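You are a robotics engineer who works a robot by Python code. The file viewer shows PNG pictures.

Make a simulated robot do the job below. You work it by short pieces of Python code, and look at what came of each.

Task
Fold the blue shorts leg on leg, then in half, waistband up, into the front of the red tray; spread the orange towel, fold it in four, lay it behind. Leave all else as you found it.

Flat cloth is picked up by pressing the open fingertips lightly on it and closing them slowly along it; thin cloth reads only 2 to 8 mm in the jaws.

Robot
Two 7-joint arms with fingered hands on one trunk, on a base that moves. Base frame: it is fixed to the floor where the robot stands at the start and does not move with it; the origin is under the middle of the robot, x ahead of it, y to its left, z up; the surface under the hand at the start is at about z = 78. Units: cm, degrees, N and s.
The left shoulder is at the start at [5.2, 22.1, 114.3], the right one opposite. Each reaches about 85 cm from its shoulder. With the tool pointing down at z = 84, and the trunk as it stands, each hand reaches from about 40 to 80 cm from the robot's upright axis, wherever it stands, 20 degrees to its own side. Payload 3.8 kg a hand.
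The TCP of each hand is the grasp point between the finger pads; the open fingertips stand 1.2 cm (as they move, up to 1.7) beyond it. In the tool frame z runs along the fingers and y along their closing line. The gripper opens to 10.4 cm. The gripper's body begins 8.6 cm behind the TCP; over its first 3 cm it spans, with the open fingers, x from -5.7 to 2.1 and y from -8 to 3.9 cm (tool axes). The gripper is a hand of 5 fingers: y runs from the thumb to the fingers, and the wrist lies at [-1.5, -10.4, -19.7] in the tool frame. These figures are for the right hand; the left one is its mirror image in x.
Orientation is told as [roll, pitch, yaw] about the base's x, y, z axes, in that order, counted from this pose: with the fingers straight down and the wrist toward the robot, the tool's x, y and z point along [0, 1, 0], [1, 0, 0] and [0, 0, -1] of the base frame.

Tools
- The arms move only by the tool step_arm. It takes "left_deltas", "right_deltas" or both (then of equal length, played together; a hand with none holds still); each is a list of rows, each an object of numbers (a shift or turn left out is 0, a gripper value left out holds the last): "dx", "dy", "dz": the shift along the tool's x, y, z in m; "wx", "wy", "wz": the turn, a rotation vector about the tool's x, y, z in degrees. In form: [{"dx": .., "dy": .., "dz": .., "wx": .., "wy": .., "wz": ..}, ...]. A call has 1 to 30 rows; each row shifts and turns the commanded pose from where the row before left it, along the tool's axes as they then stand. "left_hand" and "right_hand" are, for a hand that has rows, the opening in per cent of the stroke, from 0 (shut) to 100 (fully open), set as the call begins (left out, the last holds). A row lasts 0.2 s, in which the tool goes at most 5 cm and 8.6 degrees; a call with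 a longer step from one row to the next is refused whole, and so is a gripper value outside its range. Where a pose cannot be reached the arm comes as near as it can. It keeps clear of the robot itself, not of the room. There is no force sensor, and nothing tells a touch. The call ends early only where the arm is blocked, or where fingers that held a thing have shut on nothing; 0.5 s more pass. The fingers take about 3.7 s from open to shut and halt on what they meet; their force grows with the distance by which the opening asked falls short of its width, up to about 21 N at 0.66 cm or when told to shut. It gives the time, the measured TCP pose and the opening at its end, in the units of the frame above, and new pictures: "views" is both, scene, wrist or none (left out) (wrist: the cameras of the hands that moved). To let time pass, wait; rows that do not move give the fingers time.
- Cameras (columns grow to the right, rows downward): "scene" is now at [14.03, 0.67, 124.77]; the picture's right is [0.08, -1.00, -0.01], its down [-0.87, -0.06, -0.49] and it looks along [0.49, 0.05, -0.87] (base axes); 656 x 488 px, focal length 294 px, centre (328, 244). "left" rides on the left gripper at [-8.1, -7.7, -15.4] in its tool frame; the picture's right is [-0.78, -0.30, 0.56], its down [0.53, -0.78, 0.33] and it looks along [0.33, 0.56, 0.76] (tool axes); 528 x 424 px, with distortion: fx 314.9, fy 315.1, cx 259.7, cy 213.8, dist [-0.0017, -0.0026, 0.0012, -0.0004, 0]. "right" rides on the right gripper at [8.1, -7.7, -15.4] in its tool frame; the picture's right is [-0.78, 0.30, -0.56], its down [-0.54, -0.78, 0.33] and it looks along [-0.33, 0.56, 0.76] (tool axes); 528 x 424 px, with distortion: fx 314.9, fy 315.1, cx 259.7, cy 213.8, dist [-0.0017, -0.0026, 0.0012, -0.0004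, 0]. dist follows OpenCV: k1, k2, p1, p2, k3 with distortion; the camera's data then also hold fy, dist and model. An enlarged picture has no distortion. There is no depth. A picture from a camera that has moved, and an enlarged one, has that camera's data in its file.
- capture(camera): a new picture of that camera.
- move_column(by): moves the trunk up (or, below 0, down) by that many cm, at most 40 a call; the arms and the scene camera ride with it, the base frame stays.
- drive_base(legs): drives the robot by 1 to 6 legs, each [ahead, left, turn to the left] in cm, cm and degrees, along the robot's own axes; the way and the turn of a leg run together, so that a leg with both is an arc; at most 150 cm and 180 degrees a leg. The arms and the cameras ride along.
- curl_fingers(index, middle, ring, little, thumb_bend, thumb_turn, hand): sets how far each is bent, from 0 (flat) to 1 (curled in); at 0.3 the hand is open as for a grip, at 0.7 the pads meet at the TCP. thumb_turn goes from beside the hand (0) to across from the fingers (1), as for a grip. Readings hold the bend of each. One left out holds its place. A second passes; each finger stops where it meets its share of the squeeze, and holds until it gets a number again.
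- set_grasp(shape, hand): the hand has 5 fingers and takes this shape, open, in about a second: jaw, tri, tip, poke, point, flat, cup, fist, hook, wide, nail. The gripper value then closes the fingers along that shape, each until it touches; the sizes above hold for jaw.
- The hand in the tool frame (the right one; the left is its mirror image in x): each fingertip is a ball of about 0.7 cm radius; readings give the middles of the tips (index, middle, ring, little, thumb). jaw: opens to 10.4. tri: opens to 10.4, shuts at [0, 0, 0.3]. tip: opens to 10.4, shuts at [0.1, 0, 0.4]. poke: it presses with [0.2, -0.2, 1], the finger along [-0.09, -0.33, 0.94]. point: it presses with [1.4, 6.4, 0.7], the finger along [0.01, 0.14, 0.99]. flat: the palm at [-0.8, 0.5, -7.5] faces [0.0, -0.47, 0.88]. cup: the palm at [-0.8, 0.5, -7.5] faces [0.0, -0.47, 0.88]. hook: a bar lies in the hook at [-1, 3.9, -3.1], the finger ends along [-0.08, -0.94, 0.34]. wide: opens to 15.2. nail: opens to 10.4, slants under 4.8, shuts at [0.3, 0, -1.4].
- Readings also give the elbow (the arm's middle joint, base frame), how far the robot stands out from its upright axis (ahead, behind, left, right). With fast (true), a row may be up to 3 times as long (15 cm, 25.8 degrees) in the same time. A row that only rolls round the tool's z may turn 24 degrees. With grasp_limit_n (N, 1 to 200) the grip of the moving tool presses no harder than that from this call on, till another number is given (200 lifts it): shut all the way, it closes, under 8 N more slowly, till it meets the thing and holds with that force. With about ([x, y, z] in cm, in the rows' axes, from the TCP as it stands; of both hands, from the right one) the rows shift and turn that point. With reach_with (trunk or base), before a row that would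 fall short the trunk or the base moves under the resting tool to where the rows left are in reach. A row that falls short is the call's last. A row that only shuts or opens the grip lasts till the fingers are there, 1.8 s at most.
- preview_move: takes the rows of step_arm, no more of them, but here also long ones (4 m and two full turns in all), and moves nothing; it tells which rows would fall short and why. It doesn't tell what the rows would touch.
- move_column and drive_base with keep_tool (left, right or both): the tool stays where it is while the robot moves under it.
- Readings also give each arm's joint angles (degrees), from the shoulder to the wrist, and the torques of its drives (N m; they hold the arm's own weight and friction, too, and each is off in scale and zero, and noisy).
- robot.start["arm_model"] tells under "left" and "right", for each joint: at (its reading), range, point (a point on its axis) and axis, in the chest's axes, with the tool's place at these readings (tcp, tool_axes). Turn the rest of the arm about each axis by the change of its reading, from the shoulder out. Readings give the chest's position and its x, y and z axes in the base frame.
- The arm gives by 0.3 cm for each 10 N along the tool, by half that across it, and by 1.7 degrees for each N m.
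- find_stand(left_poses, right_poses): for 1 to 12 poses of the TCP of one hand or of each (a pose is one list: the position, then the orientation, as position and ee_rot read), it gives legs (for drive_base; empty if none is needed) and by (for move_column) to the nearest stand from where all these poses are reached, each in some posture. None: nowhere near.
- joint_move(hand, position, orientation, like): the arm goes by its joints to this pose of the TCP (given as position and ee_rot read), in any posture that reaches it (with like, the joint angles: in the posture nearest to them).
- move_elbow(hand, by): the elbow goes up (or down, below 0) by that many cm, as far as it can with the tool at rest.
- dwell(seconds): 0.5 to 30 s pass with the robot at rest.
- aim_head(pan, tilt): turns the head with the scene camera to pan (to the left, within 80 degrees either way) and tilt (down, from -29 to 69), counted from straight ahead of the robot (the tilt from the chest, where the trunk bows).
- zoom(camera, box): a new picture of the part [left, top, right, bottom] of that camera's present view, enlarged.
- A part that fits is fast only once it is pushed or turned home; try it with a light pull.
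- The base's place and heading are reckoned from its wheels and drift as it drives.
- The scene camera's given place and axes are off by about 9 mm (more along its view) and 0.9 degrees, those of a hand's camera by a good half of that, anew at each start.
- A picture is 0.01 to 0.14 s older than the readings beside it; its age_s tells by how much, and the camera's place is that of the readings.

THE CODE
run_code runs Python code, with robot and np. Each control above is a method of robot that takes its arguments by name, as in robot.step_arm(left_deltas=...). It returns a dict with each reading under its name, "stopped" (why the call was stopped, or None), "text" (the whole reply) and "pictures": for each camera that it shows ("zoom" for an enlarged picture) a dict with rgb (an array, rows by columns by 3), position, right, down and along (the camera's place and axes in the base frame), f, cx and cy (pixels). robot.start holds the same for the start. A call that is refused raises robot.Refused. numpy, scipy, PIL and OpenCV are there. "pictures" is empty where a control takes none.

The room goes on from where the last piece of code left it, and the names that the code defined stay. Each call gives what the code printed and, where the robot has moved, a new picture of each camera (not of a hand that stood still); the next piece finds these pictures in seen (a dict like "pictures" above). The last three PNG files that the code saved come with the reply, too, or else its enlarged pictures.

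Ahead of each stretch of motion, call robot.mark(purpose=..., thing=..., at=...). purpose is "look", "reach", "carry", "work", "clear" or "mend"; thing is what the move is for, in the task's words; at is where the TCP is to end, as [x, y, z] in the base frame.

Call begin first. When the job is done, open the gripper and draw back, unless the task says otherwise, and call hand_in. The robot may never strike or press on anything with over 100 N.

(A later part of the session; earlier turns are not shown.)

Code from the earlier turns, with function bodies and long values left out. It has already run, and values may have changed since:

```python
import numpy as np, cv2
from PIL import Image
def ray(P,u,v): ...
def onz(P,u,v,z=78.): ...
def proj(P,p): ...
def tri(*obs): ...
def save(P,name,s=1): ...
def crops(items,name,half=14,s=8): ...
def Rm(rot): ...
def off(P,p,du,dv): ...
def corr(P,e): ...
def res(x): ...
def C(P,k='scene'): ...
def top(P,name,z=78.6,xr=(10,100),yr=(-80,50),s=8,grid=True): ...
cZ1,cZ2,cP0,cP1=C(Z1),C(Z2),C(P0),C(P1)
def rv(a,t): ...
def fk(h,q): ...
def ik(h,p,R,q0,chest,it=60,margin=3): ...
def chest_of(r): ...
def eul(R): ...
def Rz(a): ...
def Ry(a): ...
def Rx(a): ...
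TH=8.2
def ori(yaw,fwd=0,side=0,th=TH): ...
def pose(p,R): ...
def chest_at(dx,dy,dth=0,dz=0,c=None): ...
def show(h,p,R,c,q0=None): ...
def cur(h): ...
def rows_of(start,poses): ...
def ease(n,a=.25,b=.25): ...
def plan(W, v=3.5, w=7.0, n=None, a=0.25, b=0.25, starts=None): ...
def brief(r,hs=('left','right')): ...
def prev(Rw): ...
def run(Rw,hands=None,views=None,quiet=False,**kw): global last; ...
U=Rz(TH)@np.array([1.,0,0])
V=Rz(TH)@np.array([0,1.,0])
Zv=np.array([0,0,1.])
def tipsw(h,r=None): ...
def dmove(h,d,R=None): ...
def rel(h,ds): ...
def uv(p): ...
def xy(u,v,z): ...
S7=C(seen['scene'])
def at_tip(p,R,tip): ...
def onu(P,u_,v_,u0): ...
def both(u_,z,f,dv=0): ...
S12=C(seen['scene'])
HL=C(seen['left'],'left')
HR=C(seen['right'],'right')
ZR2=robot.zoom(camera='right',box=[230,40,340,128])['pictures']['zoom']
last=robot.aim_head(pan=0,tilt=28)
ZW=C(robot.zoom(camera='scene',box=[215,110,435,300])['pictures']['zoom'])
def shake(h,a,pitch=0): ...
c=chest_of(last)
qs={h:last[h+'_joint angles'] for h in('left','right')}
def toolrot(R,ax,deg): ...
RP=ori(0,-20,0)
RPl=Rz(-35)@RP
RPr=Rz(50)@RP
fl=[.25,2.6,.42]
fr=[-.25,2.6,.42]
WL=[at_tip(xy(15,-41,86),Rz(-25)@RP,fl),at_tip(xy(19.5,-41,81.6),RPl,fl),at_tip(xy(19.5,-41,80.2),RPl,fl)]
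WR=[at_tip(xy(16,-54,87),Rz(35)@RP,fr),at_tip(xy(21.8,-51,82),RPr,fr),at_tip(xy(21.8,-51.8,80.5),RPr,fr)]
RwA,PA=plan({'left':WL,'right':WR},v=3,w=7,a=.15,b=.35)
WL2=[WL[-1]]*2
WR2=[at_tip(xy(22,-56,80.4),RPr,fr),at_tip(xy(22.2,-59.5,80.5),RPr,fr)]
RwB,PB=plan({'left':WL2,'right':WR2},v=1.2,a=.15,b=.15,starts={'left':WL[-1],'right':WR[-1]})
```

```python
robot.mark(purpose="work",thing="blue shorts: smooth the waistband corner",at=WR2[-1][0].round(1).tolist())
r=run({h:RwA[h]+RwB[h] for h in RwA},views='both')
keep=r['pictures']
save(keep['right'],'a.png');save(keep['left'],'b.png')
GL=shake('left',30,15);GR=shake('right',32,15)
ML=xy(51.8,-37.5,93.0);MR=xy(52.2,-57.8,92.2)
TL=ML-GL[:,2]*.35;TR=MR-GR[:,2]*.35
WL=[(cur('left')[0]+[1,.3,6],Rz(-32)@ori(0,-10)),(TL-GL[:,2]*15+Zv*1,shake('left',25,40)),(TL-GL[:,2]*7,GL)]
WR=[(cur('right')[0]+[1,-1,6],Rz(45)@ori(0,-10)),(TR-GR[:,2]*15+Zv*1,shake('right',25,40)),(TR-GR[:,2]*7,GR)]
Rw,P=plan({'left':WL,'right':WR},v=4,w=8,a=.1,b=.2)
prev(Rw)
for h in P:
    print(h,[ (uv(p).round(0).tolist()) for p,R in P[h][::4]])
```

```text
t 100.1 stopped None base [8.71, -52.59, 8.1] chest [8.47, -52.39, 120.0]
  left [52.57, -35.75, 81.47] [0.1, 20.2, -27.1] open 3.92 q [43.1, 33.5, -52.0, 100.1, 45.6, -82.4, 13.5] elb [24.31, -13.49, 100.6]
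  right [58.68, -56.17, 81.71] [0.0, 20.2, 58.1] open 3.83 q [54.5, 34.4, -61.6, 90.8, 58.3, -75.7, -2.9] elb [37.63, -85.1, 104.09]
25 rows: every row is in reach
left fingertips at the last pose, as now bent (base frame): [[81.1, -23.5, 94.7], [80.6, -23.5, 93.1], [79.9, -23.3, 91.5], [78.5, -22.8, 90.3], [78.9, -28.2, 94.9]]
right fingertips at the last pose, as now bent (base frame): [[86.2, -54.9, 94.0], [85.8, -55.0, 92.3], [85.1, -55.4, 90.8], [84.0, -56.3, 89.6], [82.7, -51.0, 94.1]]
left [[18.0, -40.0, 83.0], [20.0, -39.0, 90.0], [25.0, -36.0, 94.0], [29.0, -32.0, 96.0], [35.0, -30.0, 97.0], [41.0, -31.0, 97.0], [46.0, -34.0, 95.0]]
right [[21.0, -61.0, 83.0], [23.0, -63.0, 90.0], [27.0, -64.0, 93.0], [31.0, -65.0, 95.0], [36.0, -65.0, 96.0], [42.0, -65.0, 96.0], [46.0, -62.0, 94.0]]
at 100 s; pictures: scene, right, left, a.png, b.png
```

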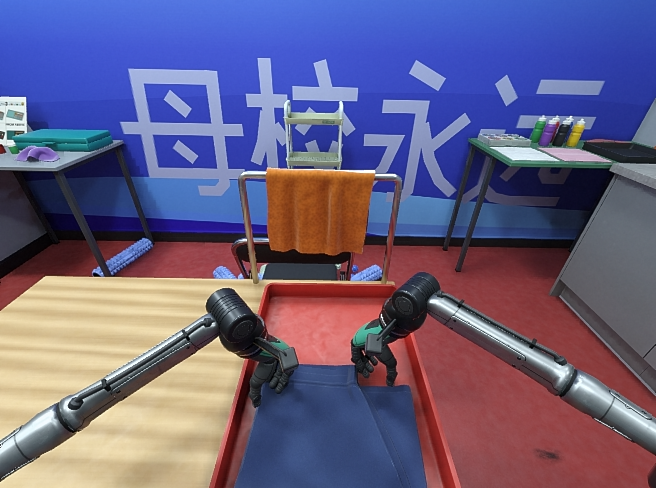

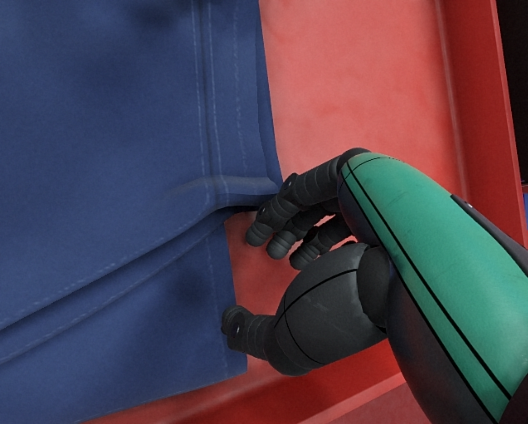

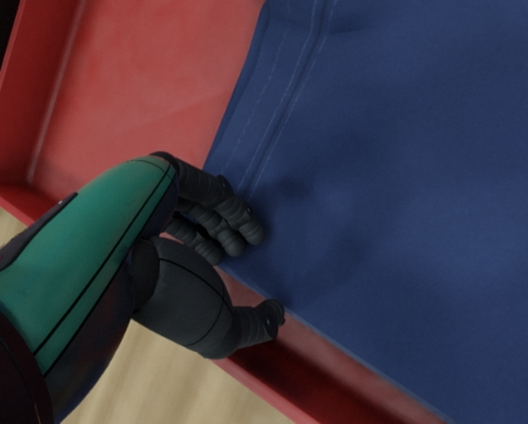

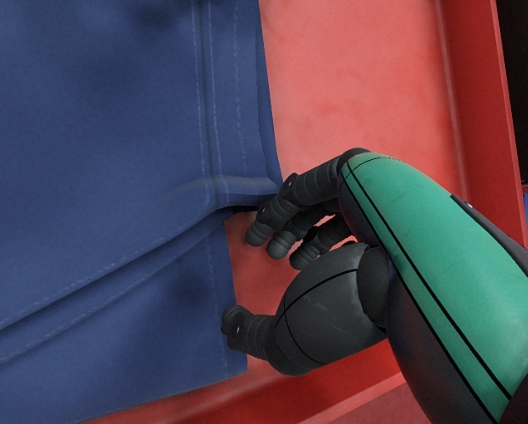

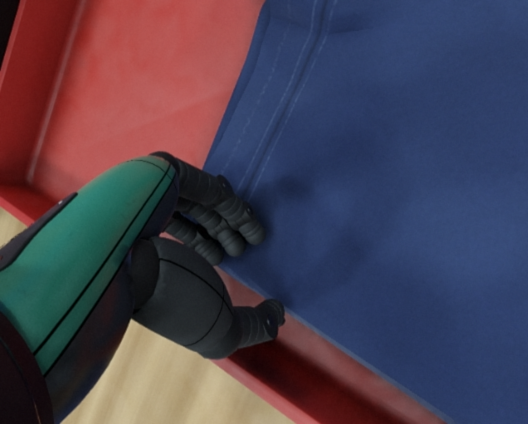

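```python
robot.mark(purpose="reach",thing="orange towel, its two lower front corners",at=TR.round(1).tolist())
r=run(Rw,hands={'left':45,'right':45},views='both')
for h in('left','right'):print(r[h+'_fingertips'],[uv(t).round(1).tolist() for t in tipsw(h)])
```

```text
t 105.6 stopped None base [8.71, -52.59, 8.1] chest [8.46, -52.38, 120.0]
  left [79.75, -25.58, 94.48] [-76.8, 7.6, 69.2] open 4.69 q [36.0, 11.8, -23.5, 74.7, -25.5, -35.9, 136.8] elb [25.51, -22.81, 96.3]
  right [84.16, -53.17, 93.74] [77.2, 8.2, -50.7] open 4.72 q [41.0, 12.0, -34.1, 69.9, -28.3, -37.3, 148.1] elb [34.89, -75.49, 97.6]
[[-0.59, 3.12, 0.44], [1.1, 2.99, 0.3], [2.85, 3.08, -0.04], [4.35, 3.16, -1.18], [-0.01, -3.24, 0.26]] [[47.8, -31.3, 94.5], [47.2, -31.3, 93.0], [46.5, -31.1, 91.3], [45.1, -30.4, 90.1], [44.4, -36.7, 94.9]]
[[0.57, 2.96, 0.41], [-1.15, 3.11, 0.44], [-2.8, 3.08, 0.06], [-4.16, 3.33, -1.2], [-0.02, -3.2, 0.33]] [[48.2, -64.0, 93.8], [47.8, -64.1, 92.1], [47.1, -64.3, 90.6], [45.8, -65.1, 89.5], [44.8, -58.8, 94.1]]
at 106 s; pictures: scene, right, left
```

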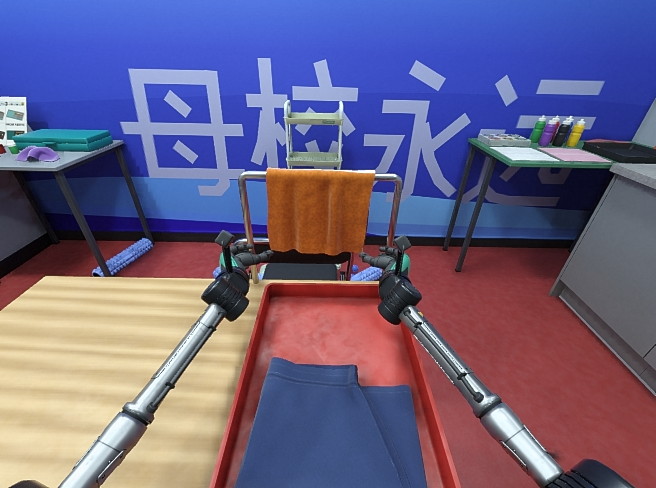

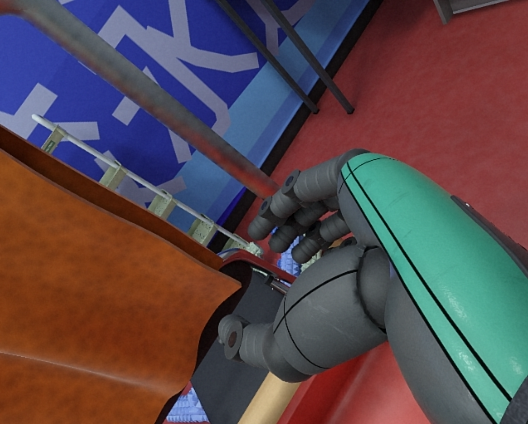

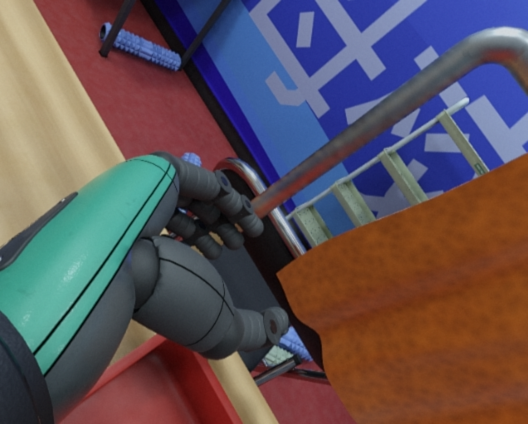

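```python
HL=C(seen['left'],'left');HR=C(seen['right'],'right')
ZW2=C(robot.zoom(camera='scene',box=[215,200,425,300])['pictures']['zoom']);save(ZW2,'a.png',1.5)
ZR3=C(robot.zoom(camera='right',box=[120,180,320,340])['pictures']['zoom'],'right');save(ZR3,'b.png')
ZL3=C(robot.zoom(camera='left',box=[200,180,400,340])['pictures']['zoom'],'left');save(ZL3,'c.png')
for n,o in dict(BL=[(ZW,283/1.5,540/1.5),(HL,277,270)],BR=[(ZW,635/1.5,555/1.5),(HR,241,284)],BL2=[(S7,359,57),(HL,277,270)],BR2=[(S7,462,53),(HR,241,284)]).items():
    t=tri(*o);print(n,uv(t[0]).round(1),t[1])
for u0 in(51,52,53,54,55):
    print(u0,'BL',uv(onu(HL,277,270,u0)).round(1),'BR',uv(onu(HR,241,284,u0)).round(1),'back',uv(onu(HR,224,260,u0)).round(1),'postL',uv(onu(HL,300,178,u0)).round(1),'postR',uv(onu(HR,230,160,u0)).round(1))
print(uv(HL['position']),uv(HR['position']))
for h,Hc in(('left',HL),('right',HR)): print([proj(Hc,t).round(0) for t in tipsw(h)],[ (proj(ZW2,t)*1.5).round(0) for t in tipsw(h)])
```

```text
BL [ 53.9 -34.9  89.5] [0.37 0.37]
BR [ 50.8 -59.9  90.4] [0.04 0.04]
BL2 [ 53.1 -35.2  90.2] [0.37 0.37]
BR2 [ 52.2 -59.6  89.6] [0.37 0.37]
51 BL [ 51.  -34.7  92.1] BR [ 51.  -59.9  90.2] back [ 51.  -60.9  92.7] postL [ 51. -30.  98.] postR [ 51.  -66.9  96.7]
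52 BL [ 52.  -34.8  91.4] BR [ 52.  -59.7  89.4] back [ 52.  -60.8  92.1] postL [ 52.  -29.9  97.5] postR [ 52.  -67.1  96.2]
53 BL [ 53.  -34.9  90.6] BR [ 53.  -59.5  88.6] back [ 53.  -60.6  91.4] postL [ 53.  -29.7  97.1] postR [ 53.  -67.3  95.8]
54 BL [ 54.  -35.   89.8] BR [ 54.  -59.3  87.8] back [ 54.  -60.5  90.7] postL [ 54.  -29.6  96.6] postR [ 54.  -67.5  95.3]
55 BL [ 55.  -35.1  89.1] BR [ 55.  -59.1  87. ] back [ 55.  -60.3  90. ] postL [ 55.  -29.5  96.2] postR [ 55.  -67.6  94.8]
[ 31.32100586 -32.72619284 107.1497438 ] [ 31.8031252  -63.54883906 105.65829897]
[array([251., 230.]), array([231., 244.]), array([208., 255.]), array([181., 261.]), array([274., 328.])] [array([167., 345.]), array([169., 376.]), array([165., 408.]), array([151., 440.]), array([257., 377.])]
[array([257., 230.]), array([277., 241.]), array([299., 253.]), array([328., 255.]), array([232., 327.])] [array([773., 364.]), array([773., 393.]), array([774., 424.]), array([792., 454.]), array([684., 393.])]
at 106 s; pictures: a.png, b.png, c.png
```

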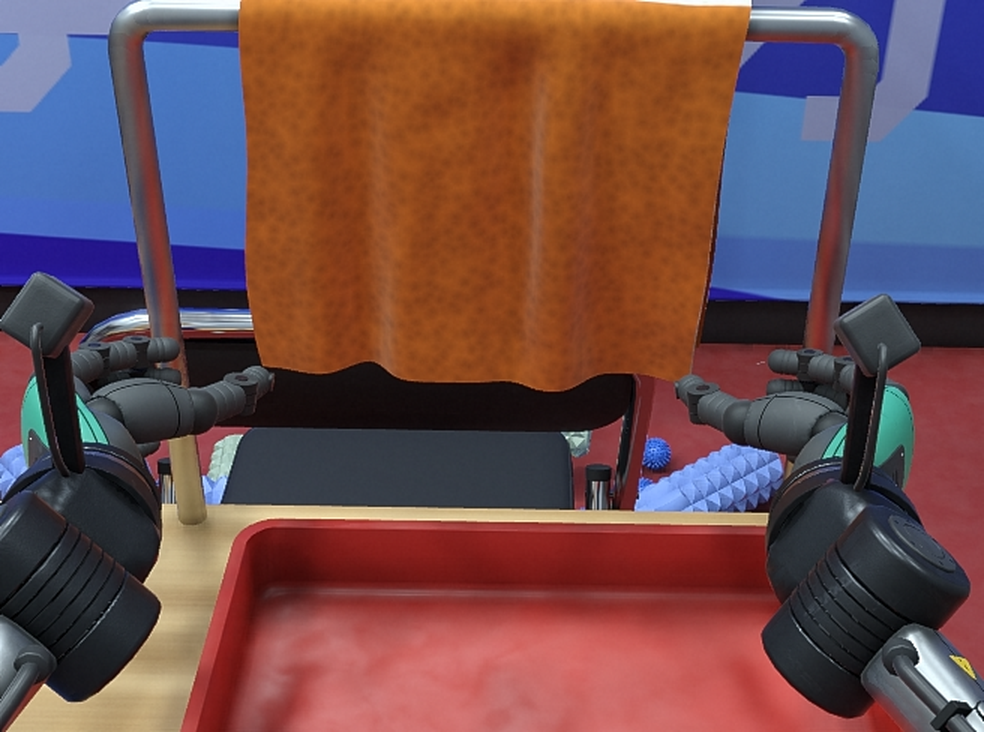

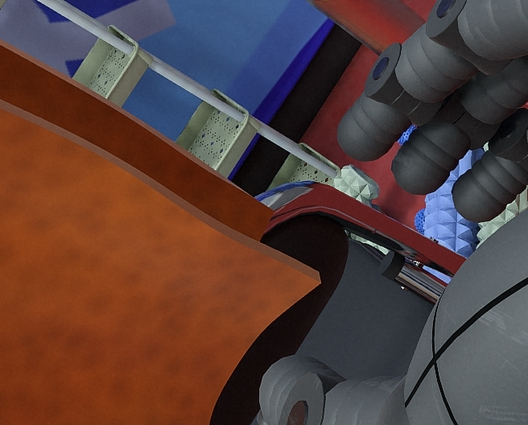

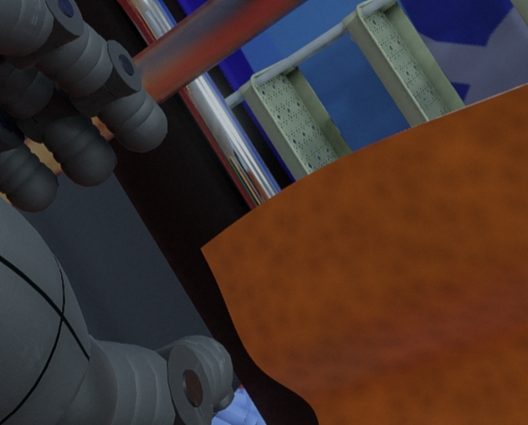

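```python
HL_a,HR_a,ZR3a,ZL3a=HL,HR,ZR3,ZL3
ML=xy(52.3,-37.7,93.0);MR=xy(51.7,-57.6,92.4)
TL=ML-GL[:,2]*.35;TR=MR-GR[:,2]*.35
Rw,P=plan({'left':[(TL-GL[:,2]*3,GL)],'right':[(TR-GR[:,2]*3,GR)]},v=1.2,a=.2,b=.3)
r=run(Rw)
ZR3=C(robot.zoom(camera='right',box=[120,180,320,340])['pictures']['zoom'],'right');save(ZR3,'b.png')
ZL3=C(robot.zoom(camera='left',box=[200,180,400,340])['pictures']['zoom'],'left');save(ZL3,'c.png')
ZW3=C(robot.zoom(camera='scene',box=[215,200,425,300])['pictures']['zoom']);save(ZW3,'a.png',1.5)
```

```text
t 107.1 stopped None base [8.71, -52.59, 8.1] chest [8.48, -52.39, 120.0]
  left [83.81, -27.37, 93.84] [-76.9, 7.3, 69.0] open 4.69 q [43.9, 4.9, -22.7, 59.1, -33.2, -30.4, 141.1] elb [29.3, -25.71, 98.59]
  right [86.65, -50.6, 93.18] [77.0, 7.7, -50.7] open 4.72 q [47.0, 5.4, -33.8, 56.7, -34.4, -33.4, 151.8] elb [36.8, -71.77, 99.51]
at 107 s; pictures: scene, right, left, b.png, c.png, a.png
```

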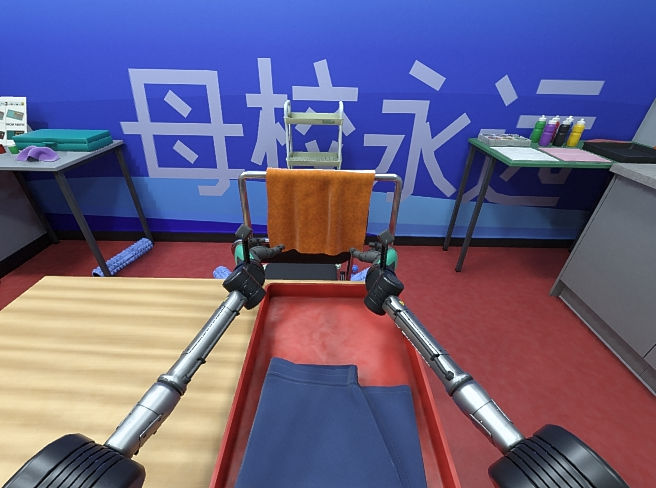

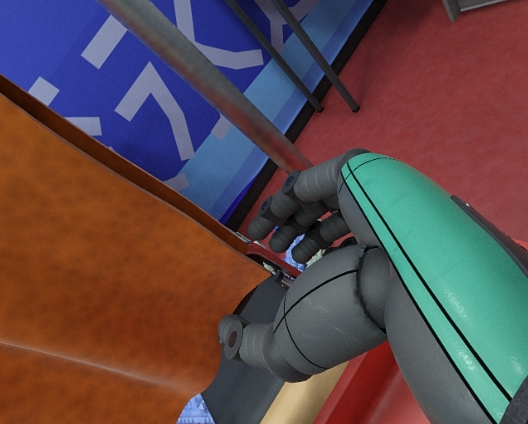

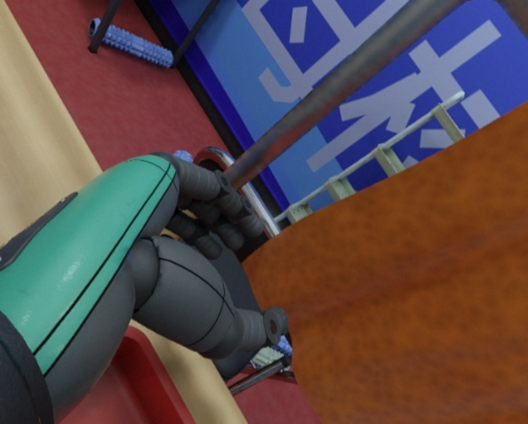

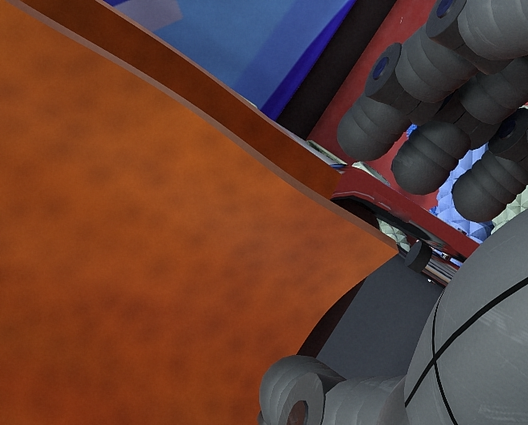

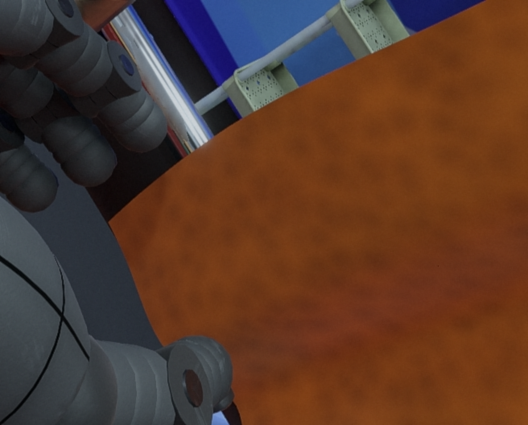

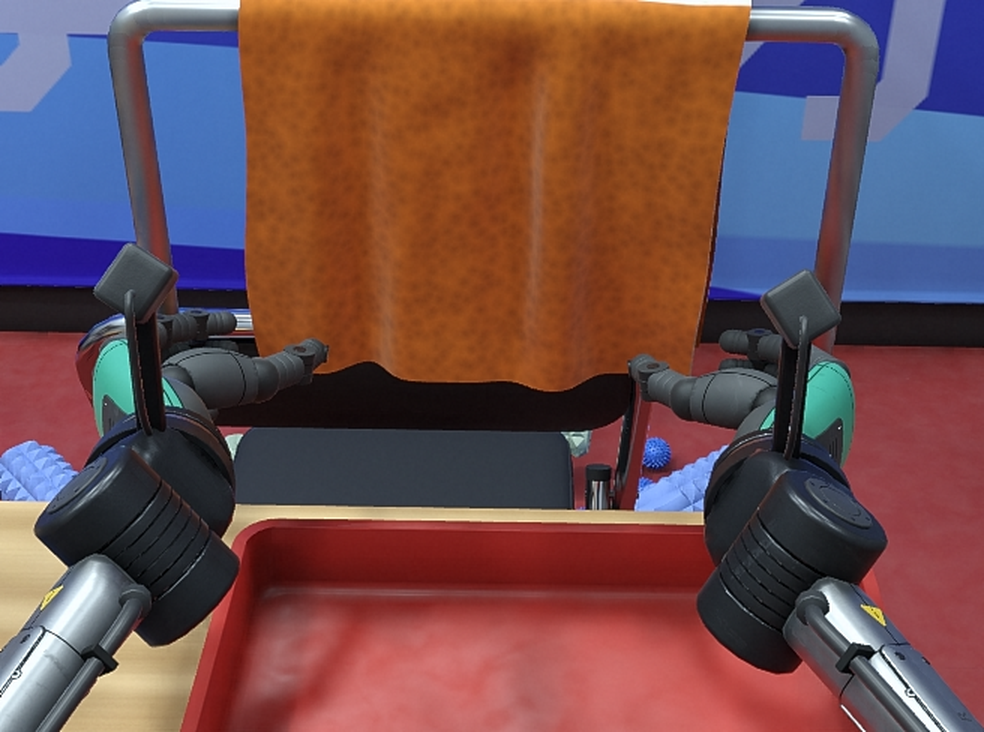

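```python
for n,o in dict(BL=[(ZL3a,201,249),(ZL3,108,222)],BR=[(ZR3a,320,283),(ZR3,396,254)],back=[(ZR3a,271,219),(ZR3,340,174)]).items():
    t=tri(*o);print(n,uv(t[0]).round(1),t[1])
for h in('left','right'):print([uv(t).round(1).tolist() for t in tipsw(h)])
# side edges at grip height
for u0 in(51,52,53):print(u0,uv(onu(ZL3,190,153,u0)).round(1),uv(onu(ZL3,300,87,u0)).round(1),uv(onu(ZR3,300,190,u0)).round(1),uv(onu(ZR3,200,118,u0)).round(1))
```

```text
BL [ 52.8 -35.1  90.4] [0.01 0.01]
BR [ 52.  -59.5  89.2] [0.02 0.02]
back [ 52.6 -60.5  91.8] [0.14 0.14]
[[51.5, -33.6, 93.9], [50.9, -33.7, 92.3], [50.2, -33.4, 90.7], [48.9, -32.8, 89.5], [48.2, -39.0, 94.2]]
[[51.0, -61.8, 93.2], [50.7, -61.9, 91.6], [49.9, -62.1, 90.1], [48.7, -63.0, 89.0], [47.6, -56.6, 93.5]]
51 [ 51.  -34.8  95.4] [ 51.  -34.9  98.7] [ 51.  -59.8  93.8] [ 51.  -60.1  97.1]
52 [ 52.  -34.8  94.7] [ 52.  -34.9  98.2] [ 52.  -59.7  93.2] [ 52.  -60.   96.6]
53 [ 53.  -34.8  94. ] [ 53.  -34.9  97.7] [ 53.  -59.6  92.5] [ 53.  -59.9  96.1]
at 107 s; pictures: none, as the robot has not moved
```

```python
def crop(P,b,s): 
    t=P['rgb'][b[1]:b[3],b[0]:b[2]];return cv2.resize(t,None,fx=s,fy=s,interpolation=cv2.INTER_CUBIC)
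Image.fromarray(np.hstack([crop(ZR3a,(230,180,330,300),5),crop(ZR3,(305,145,405,265),5)])).save('a.png')
save(robot.zoom(camera='right',box=[0,50,290,283])['pictures']['zoom'],'b.png',1.5)
```

```text
at 107 s; pictures: a.png, b.png
```

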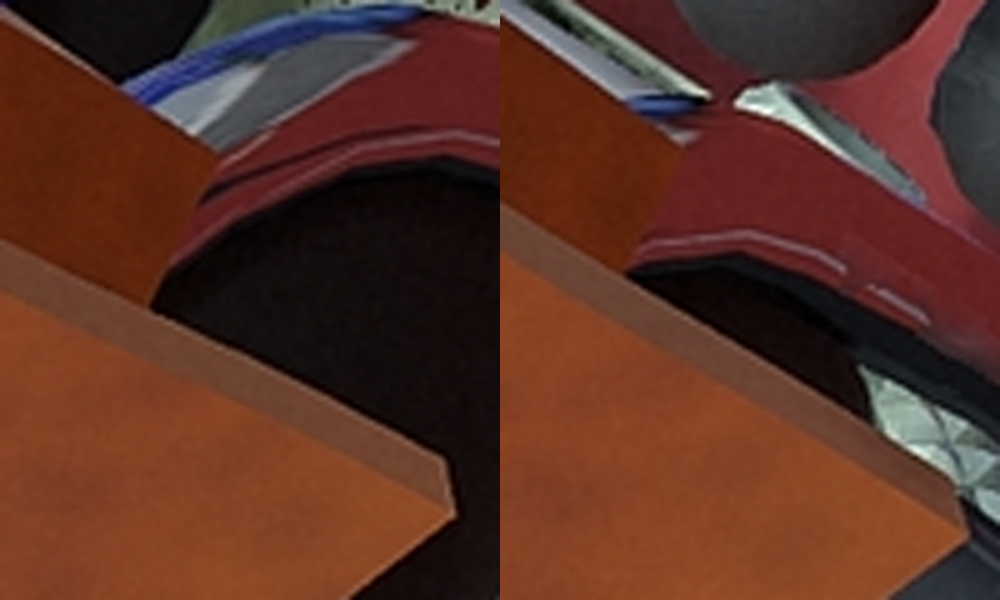

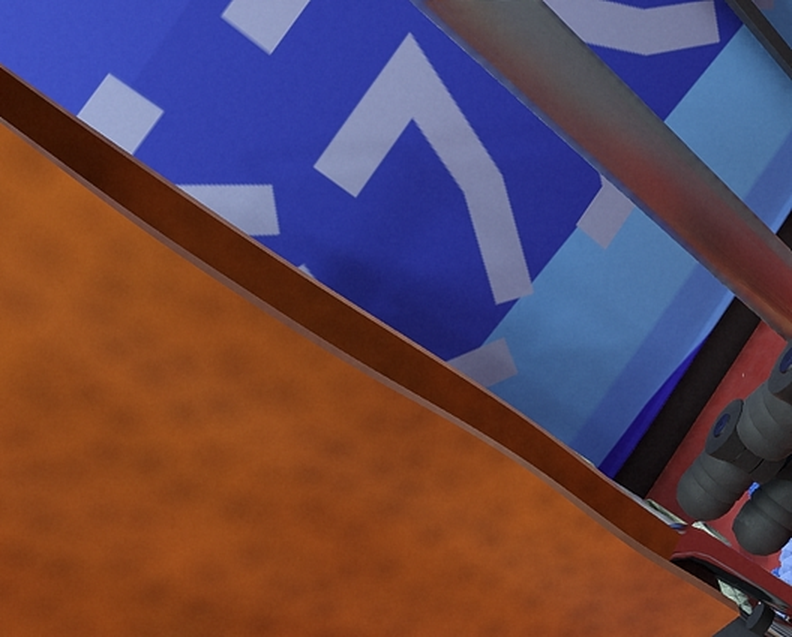

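```python
for n,o in dict(BR=[(ZR3a,230+456/5,180+514/5),(ZR3,305+466/5,145+538/5)],back=[(ZR3a,230+221/5,180+157/5),(ZR3,305+185/5,145+146/5)]).items():
    t=tri(*o);print(n,uv(t[0]).round(1),t[1])
```

```text
BR [ 51.7 -59.6  89.4] [0.03 0.03]
back [ 54.1 -60.5  90.8] [0.05 0.05]
at 107 s; pictures: none, as the robot has not moved
```

```python
ML=xy(52.2,-38.1,92.8);MR=xy(51.35,-56.8,91.9)
TL=ML-GL[:,2]*.35;TR=MR-GR[:,2]*.35
Rw,P=plan({'left':[(TL+V*.6-U*.3,GL),(TL,GL)],'right':[(TR-V*1.1-U*.1,GR),(TR,GR)]},v=.7,a=.2,b=.3)
prev(Rw)
r=run(Rw,views='wrist')
save(r['pictures']['right'],'a.png');save(r['pictures']['left'],'b.png')
robot.mark(purpose="work",thing="orange towel: pinch both corners",at=TR.round(1).tolist())
r=run({h:rel(h,[[0,0,0]]*6) for h in('left','right')},hands={'left':0,'right':0},views='both',grasp_limit_n=12)
for h in('left','right'):print(r[h+'_fingertips'],r[h+'_bend'])
```

```text
7 rows: every row is in reach
left fingertips at the last pose, as now bent (base frame): [[88.0, -26.1, 92.9], [87.4, -26.2, 91.3], [86.7, -26.1, 89.8], [85.3, -25.6, 88.6], [85.5, -31.9, 93.2]]
right fingertips at the last pose, as now bent (base frame): [[90.6, -49.8, 92.1], [90.2, -50.0, 90.4], [89.5, -50.3, 88.9], [88.4, -51.2, 87.8], [86.4, -45.2, 92.4]]
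t 108.9 stopped None base [8.71, -52.59, 8.1] chest [8.48, -52.38, 120.0]
  left [86.38, -28.81, 92.8] [-76.8, 7.3, 69.0] open 4.69 q [50.7, -0.4, -21.1, 44.3, -43.7, -25.5, 149.6] elb [32.0, -27.98, 101.21]
  right [88.3, -47.75, 92.02] [77.3, 8.1, -50.7] open 4.72 q [53.4, -1.8, -33.1, 40.6, -45.2, -28.6, 162.1] elb [38.28, -67.89, 102.09]
t 112.6 stopped None base [8.71, -52.59, 8.1] chest [8.48, -52.39, 120.0]
  left [86.38, -28.81, 92.81] [-76.8, 7.3, 69.0] open 0.0 q [50.7, -0.4, -21.1, 44.4, -43.7, -25.5, 149.5] elb [32.0, -27.98, 101.21]
  right [88.3, -47.76, 92.03] [77.3, 8.1, -50.6] open 0.0 q [53.4, -1.8, -33.1, 40.6, -45.1, -28.6, 162.0] elb [38.28, -67.89, 102.09]
[[-0.56, 0.51, 0.54], [1.0, 0.5, 0.42], [2.8, 0.0, 0.0], [4.27, 0.2, -1.2], [-0.05, -1.26, 0.35]] [0.68, 0.7, 0.72, 0.72, 0.7, 1.0]
[[0.77, 0.59, 0.5], [-1.08, 0.51, 0.49], [-2.78, -0.08, -0.09], [-4.2, 0.18, -1.15], [0.12, -0.82, 0.42]] [0.67, 0.7, 0.72, 0.72, 0.7, 1.0]
at 113 s; pictures: scene, right, left, a.png, b.png
```

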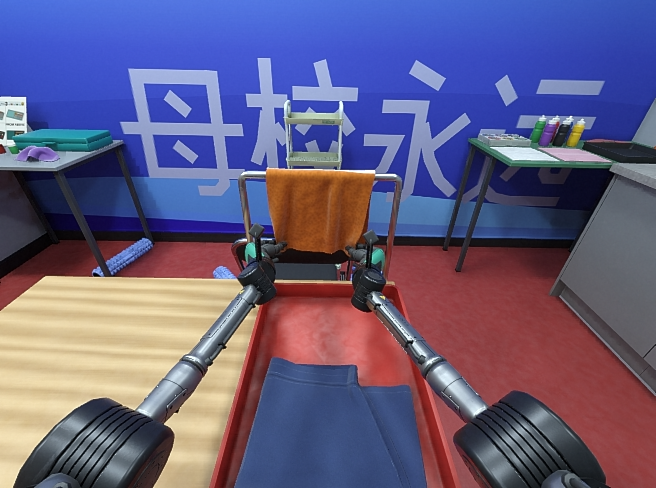

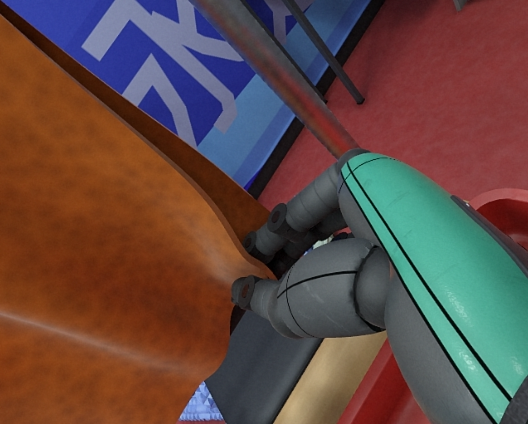

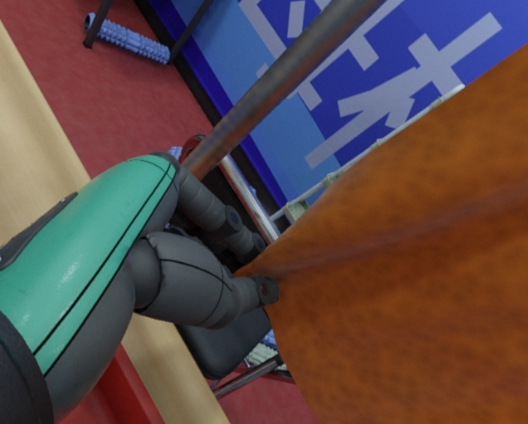

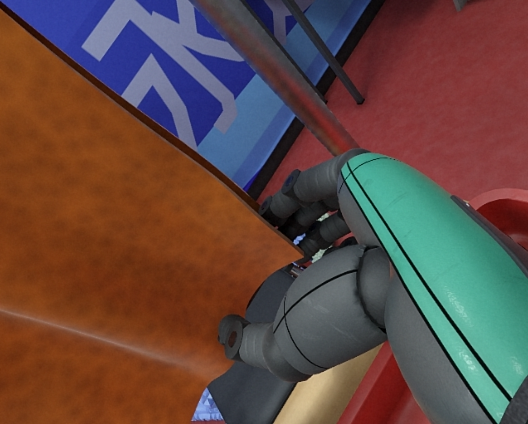

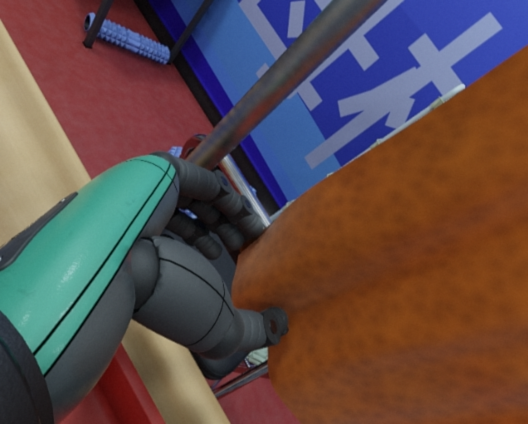

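```python
robot.mark(purpose="carry",thing="orange towel: off the rail, to spread on the table",at=xy(3,-20,81.5).round(1).tolist())
def pair(u_,z,pitch,a=32,vc=-47.8,half=10.):
    return (xy(u_,vc+half,z),shake('left',a,pitch)),(xy(u_,vc-half,z-.3),shake('right',a,pitch))
def W2(seq): return {'left':[x[0] for x in seq],'right':[x[1] for x in seq]}
seq=[pair(46,93.6,18,half=9.5),pair(38,98.5,25),pair(33,107,30)]
Rw,P=plan(W2(seq),v=2.6,a=.3,b=.2)
prev(Rw)
Rw_,P_=plan(W2(seq+[pair(31,122,25),pair(27,136,15),pair(19,142,10)]),v=4,a=0,b=0);prev(Rw_)
r=run(Rw,views='both')
```

```text
13 rows: every row is in reach
left fingertips at the last pose, as now bent (base frame): [[68.5, -31.2, 107.2], [67.6, -31.2, 105.8], [66.3, -31.7, 104.6], [64.7, -31.1, 103.8], [67.6, -32.7, 107.2]]
right fingertips at the last pose, as now bent (base frame): [[71.5, -51.3, 107.0], [70.5, -51.4, 105.4], [69.0, -51.3, 104.3], [67.7, -52.4, 103.5], [70.2, -50.3, 106.8]]
17 rows: every row is in reach
left fingertips at the last pose, as now bent (base frame): [[54.6, -33.1, 142.5], [54.2, -33.1, 140.8], [53.3, -33.4, 139.3], [52.1, -32.8, 138.0], [53.7, -34.6, 142.1]]
right fingertips at the last pose, as now bent (base frame): [[57.4, -53.3, 142.2], [57.0, -53.2, 140.4], [55.9, -53.1, 138.8], [55.0, -54.2, 137.6], [56.2, -52.2, 141.7]]
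t 116.3 stopped None base [8.71, -52.59, 8.1] chest [8.49, -52.38, 120.0]
  left [67.66, -31.41, 106.97] [-64.0, 15.6, 70.0] open 0.0 q [34.8, 15.1, -23.2, 114.8, -4.2, -83.6, 118.3] elb [24.59, -21.22, 96.21]
  right [70.43, -51.21, 106.68] [64.0, 15.1, -53.1] open 0.0 q [38.2, 12.5, -30.6, 111.9, -7.9, -85.0, 123.3] elb [33.89, -76.0, 96.88]
at 116 s; pictures: scene, right, left
```

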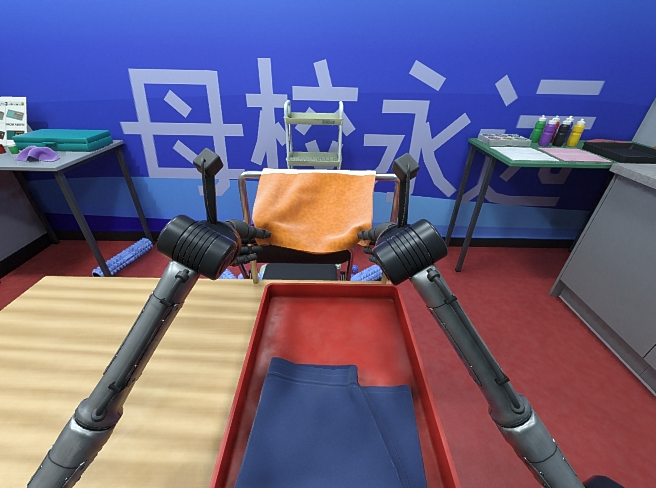

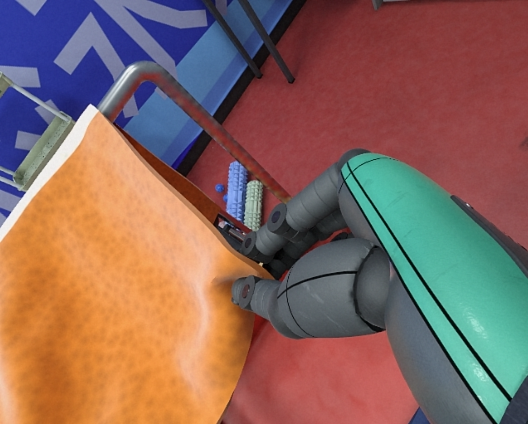

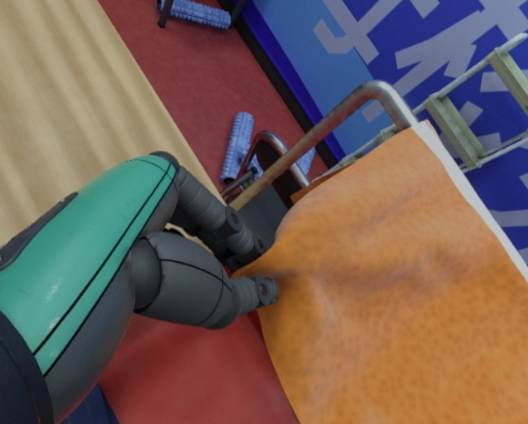

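```python
seq=[pair(31,122,28,half=10.2),pair(28,135,20,half=10.2),pair(20,141,15,half=10.2)]
Rw,P=plan(W2(seq),v=2.6,a=.2,b=.3)
prev(Rw)
for h in P: show(h,*P[h][-1],chest_of(last),last[h+'_joint angles'])
```

```text
19 rows: every row is in reach
left fingertips at the last pose, as now bent (base frame): [[55.6, -32.9, 141.4], [55.1, -32.9, 139.8], [54.1, -33.2, 138.3], [52.7, -32.6, 137.1], [54.7, -34.5, 141.1]]
right fingertips at the last pose, as now bent (base frame): [[58.7, -53.3, 141.2], [58.2, -53.4, 139.4], [57.0, -53.3, 137.9], [55.9, -54.3, 136.8], [57.5, -52.3, 140.7]]
left [ 54.8 -33.1 141. ] e 1.05 [  72.  -20.   -7.  124.  -28. -112.   81.] elbow [ 37. -36. 111.] wrist [ 33. -35. 144.]
right [ 57.7 -53.3 140.7] e 1.08 [  71.  -20.  -14.  121.  -29. -112.   89.] elbow [ 40. -59. 111.] wrist [ 37. -58. 144.]
at 117 s; pictures: scene
```

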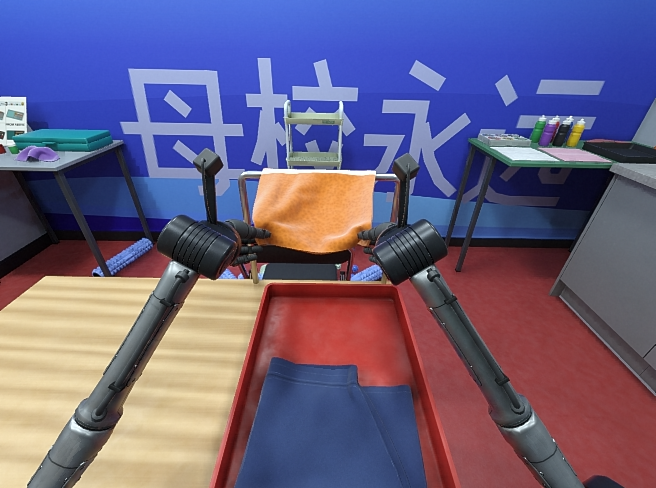

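```python
seq=[pair(31,122,26,half=10.2),pair(28,135,16,half=10.2),pair(21,141,8,half=10.2)]
Rw,P=plan(W2(seq),v=2.6,a=.2,b=.3)
r=run(Rw,views='both')
```

```text
t 120.6 stopped None base [8.71, -52.59, 8.1] chest [8.49, -52.4, 119.97]
  left [55.8, -32.9, 141.04] [-83.1, 4.3, 66.5] open 0.0 q [76.0, 11.3, -19.8, 125.5, 2.1, -113.0, 112.4] elb [36.5, -21.3, 112.69]
  right [58.78, -53.16, 140.72] [83.1, 4.3, -50.4] open 0.0 q [81.2, 12.7, -30.3, 122.7, 3.8, -113.8, 123.0] elb [44.5, -74.58, 115.09]
at 121 s; pictures: scene, right, left
```

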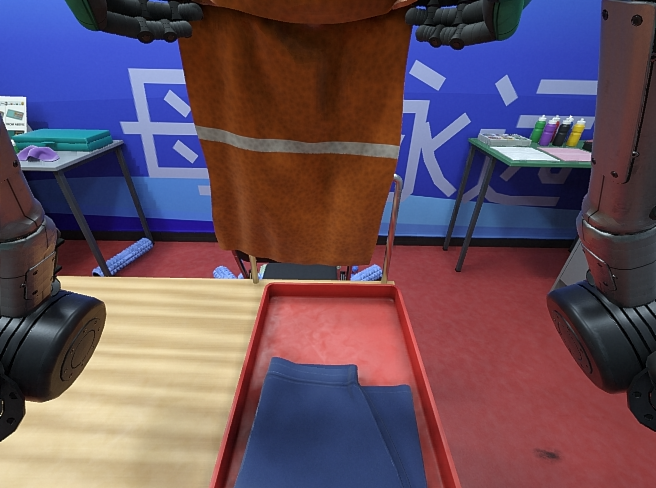

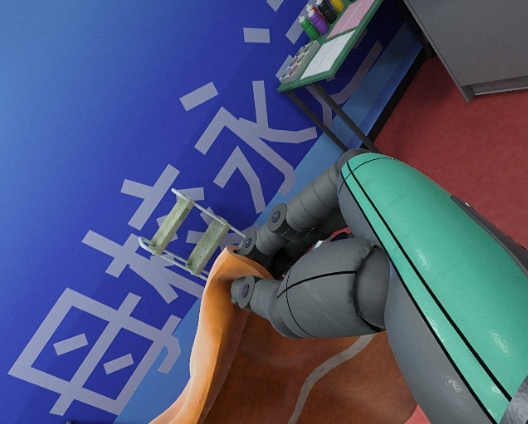

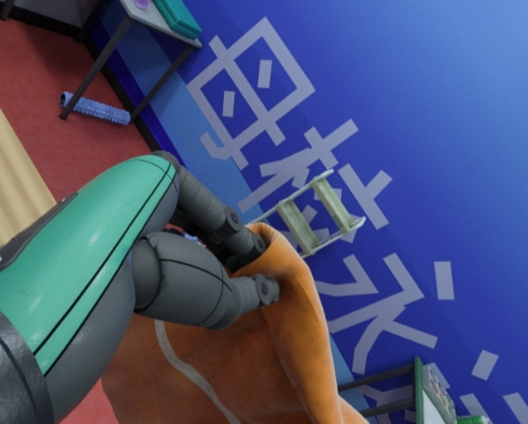

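```python
S14=C(seen['scene'])
for q in((219,250),(375,262),(196,132),(398,152)): print(uv(onu(S14,*q,23)).round(1))
last=robot.drive_base(legs=[[0,39,0]]);brief(last)
last=robot.aim_head(pan=0,tilt=45)
S15=C(last['pictures']['scene'])
print(uv(np.r_[last['robot x, y, heading'][:2],0]),uv(cur('left')[0]),uv(cur('right')[0]))
```

```text
[ 23.  -34.  109.8]
[ 23.  -58.  108.1]
[ 23.  -34.4 127. ]
[ 23.  -59.1 125.1]
t 126.1 stopped None base [3.11, -13.28, 8.1] chest [2.94, -13.18, 119.95]
  left [50.2, 6.35, 140.96] [-83.1, 4.5, 66.5] open 0.0 q [76.0, 11.3, -19.8, 125.5, 2.1, -113.0, 112.4] elb [30.9, 17.69, 112.69]
  right [53.25, -13.84, 140.71] [83.0, 4.1, -50.3] open 0.0 q [81.2, 12.7, -30.3, 122.6, 3.7, -113.7, 123.0] elb [38.99, -35.71, 115.11]
[-27.9652034  -10.86240761   0.        ] [ 21.07383671   1.67134862 140.99      ] [ 21.2002257  -18.76562096 140.7       ]
at 127 s; pictures: scene, right, left
```

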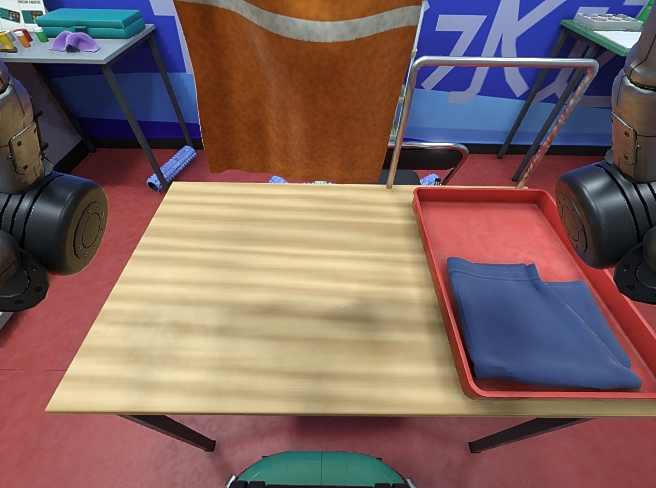

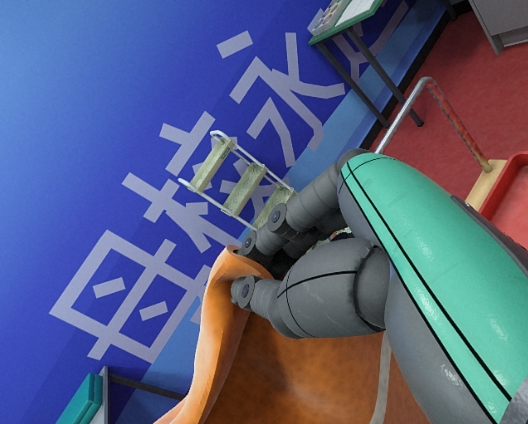

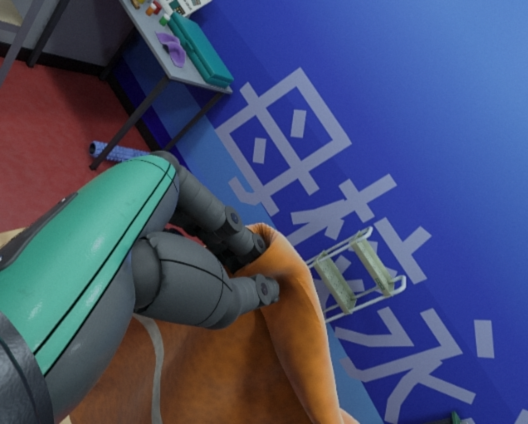

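```python
HL=C(seen['left'],'left');HR=C(seen['right'],'right')
for u0 in(20,23,26):
    print(u0,[uv(onu(S15,*q,u0)).round(1).tolist() for q in((208,170),(383,182),(178,0),(420,14))])
for n,q,z in(('tFL',(47,410),78.3),('tBL',(172,181),78.3),('post',(390,187),78.3),('trayFL',(466,385),83),('trayBL',(413,192),83),('tF',(400,413),78.3)): print(n,uv(onz(S15,*q,z)).round(1))
print('BLcorner',uv(tri((S15,208,170),(HL,70,415))[0]))
save(robot.capture(camera='scene')['pictures']['scene'],'a.png',1.5)
```

```text
20 [[20.0, 6.1, 106.8], [20.0, -19.3, 105.3], [20.0, 3.3, 126.0], [20.0, -19.7, 125.3]]
23 [[23.0, 7.6, 104.7], [23.0, -20.0, 103.0], [23.0, 4.5, 125.4], [23.0, -20.4, 124.7]]
26 [[26.0, 9.1, 102.5], [26.0, -20.6, 100.7], [26.0, 5.8, 124.9], [26.0, -21.1, 124.1]]
tFL [-5.5 33.4 78.3]
tBL [53.8 34.5 78.3]
post [ 53.  -29.1  78.3]
trayFL [ -1.8 -33.5  83. ]
trayBL [ 45.2 -33.4  83. ]
tF [ -5.  -23.6  78.3]
BLcorner [ 19.35983875   1.69606704 110.35      ]
at 130 s; pictures: a.png
```

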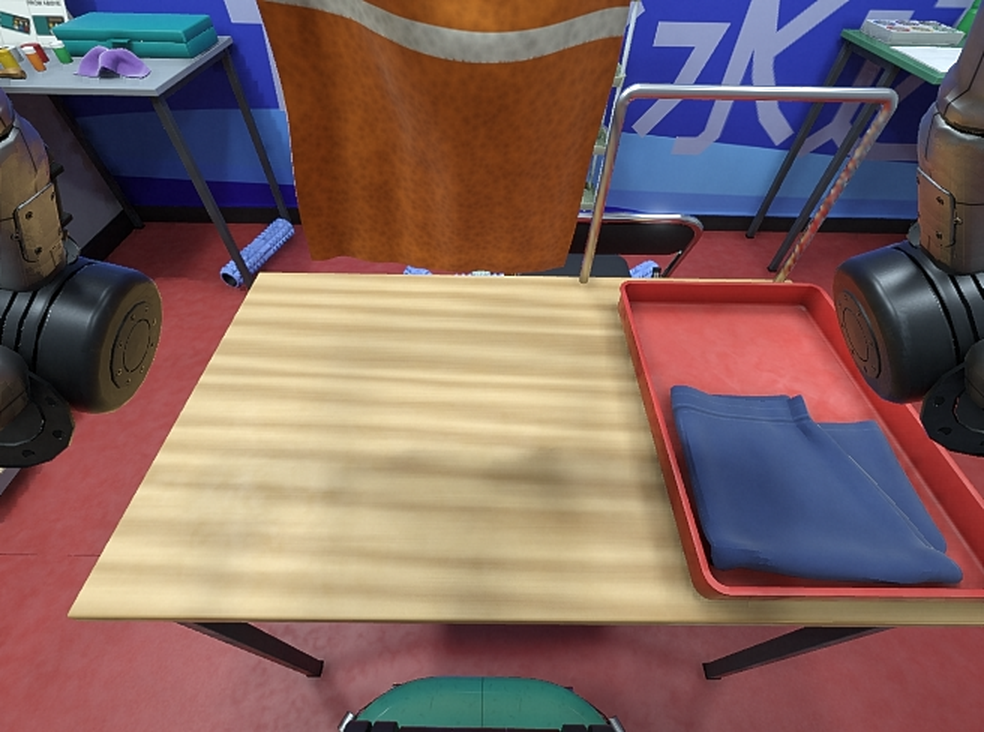

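```python
seq=[pair(36,131,20,34,-8.2,10.3),pair(46,119,32,36,-8,10.4),pair(41,112.5,42,38,-8,10.4),pair(28,101.5,60,41,-8,10.5),pair(14,90.5,80,44,-8,10.5),pair(3,82.5,95,45,-8,10.5)]
Rw,P=plan(W2(seq),v=3.6,w=7,a=.12,b=.18)
print(len(Rw['left']))
Rw_,P_=plan(W2(seq),v=4.8,w=8,a=0,b=0);prev(Rw_)
for h in P:
    q=last[h+'_joint angles']
    for p,R in P[h][::6]+[P[h][-1]]: q=show(h,p,R,chest_of(last),q)
```

```text
29
21 rows: every row is in reach
left fingertips at the last pose, as now bent (base frame): [[32.8, 4.3, 81.8], [31.1, 4.1, 82.0], [29.5, 3.8, 82.8], [27.9, 4.6, 83.6], [32.5, 3.0, 83.1]]
right fingertips at the last pose, as now bent (base frame): [[36.0, -16.5, 81.3], [34.1, -16.7, 81.5], [32.5, -16.8, 82.4], [31.4, -18.1, 83.2], [35.3, -15.6, 82.4]]
left [ 51.2   6.1 140.6] e 0.02 [  75.   11.  -20.  124.    2. -112.  112.] elbow [ 31.  18. 112.] wrist [ 29.   5. 142.]
left [ 66.3   8.7 129.8] e 0.0 [ 68.  11. -20. 100.   6. -91. 111.] elbow [ 30.  17. 109.] wrist [ 45.   8. 137.]
left [ 70.4   9.6 113. ] e 0.0 [ 60.  11. -19.  87.  13. -88. 108.] elbow [ 28.  17. 105.] wrist [ 52.  11. 126.]
left [54.2  7.4 99.2] e 0.0 [  35.   15.  -15.  114.   21. -111.  112.] elbow [19. 18. 96.] wrist [ 43.  11. 118.]
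left [37.7  5.  86.4] e 0.0 [  11.   31.  -18.  127.   41. -111.  129.] elbow [ 7. 24. 95.] wrist [ 34.  11. 108.]
left [32.3  4.2 82.5] e 0.01 [   2.   33.  -18.  129.   42. -110.  130.] elbow [ 3. 24. 94.] wrist [ 32.  11. 104.]
right [ 54.2 -14.1 140.3] e 0.01 [  82.   16.  -32.  121.    7. -112.  126.] elbow [ 39. -37. 116.] wrist [ 32. -19. 142.]
right [ 69.2 -11.7 129.5] e 0.01 [ 75.  15. -34.  97.  11. -91. 125.] elbow [ 38. -37. 112.] wrist [ 49. -17. 136.]
right [ 73.4 -11.  112.7] e 0.0 [ 66.  14. -34.  84.  19. -86. 121.] elbow [ 37. -36. 108.] wrist [ 57. -17. 126.]
right [ 57.2 -13.4  98.9] e 0.0 [  43.   21.  -31.  111.   29. -106.  129.] elbow [ 30. -41.  99.] wrist [ 47. -20. 118.]
right [ 40.7 -15.8  86.1] e 0.01 [  18.   28.  -30.  125.   38. -111.  137.] elbow [ 20. -46.  94.] wrist [ 39. -22. 107.]
right [ 35.3 -16.6  82.2] e 0.01 [  10.   29.  -31.  127.   40. -110.  138.] elbow [ 16. -47.  94.] wrist [ 37. -23. 104.]
at 130 s; pictures: scene
```

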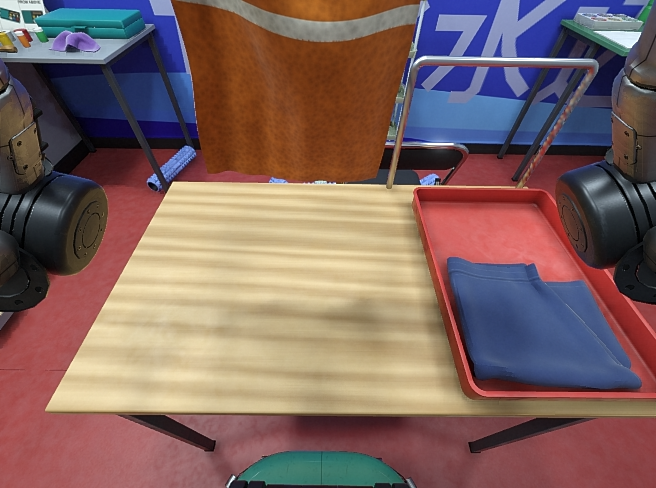

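```python
robot.mark(purpose="work",thing="orange towel: spread it on the table",at=seq[-1][1][0].round(1).tolist())
Rw,P=plan(W2(seq),v=3.6,w=7,n=30,a=.2,b=.18)
r=run(Rw,views='both')
S16=C(r['pictures']['scene'])
top(S16,'a.png',z=78.6,xr=(20,95),yr=(-40,30),s=11)
```

```text
t 136.7 stopped None base [3.52, -13.44, 8.1] chest [2.97, -13.55, 119.95]
  left [32.24, 4.12, 82.47] [7.1, 44.6, 103.3] open 0.0 q [9.8, 46.2, -28.6, 129.2, 52.6, -100.4, 139.4] elb [5.1, 29.4, 98.68]
  right [35.26, -16.5, 82.15] [-6.9, 44.8, -86.7] open 0.0 q [14.5, 35.5, -36.4, 126.9, 45.0, -105.0, 143.6] elb [18.5, -49.3, 95.48]
at 137 s; pictures: scene, right, left, a.png
```

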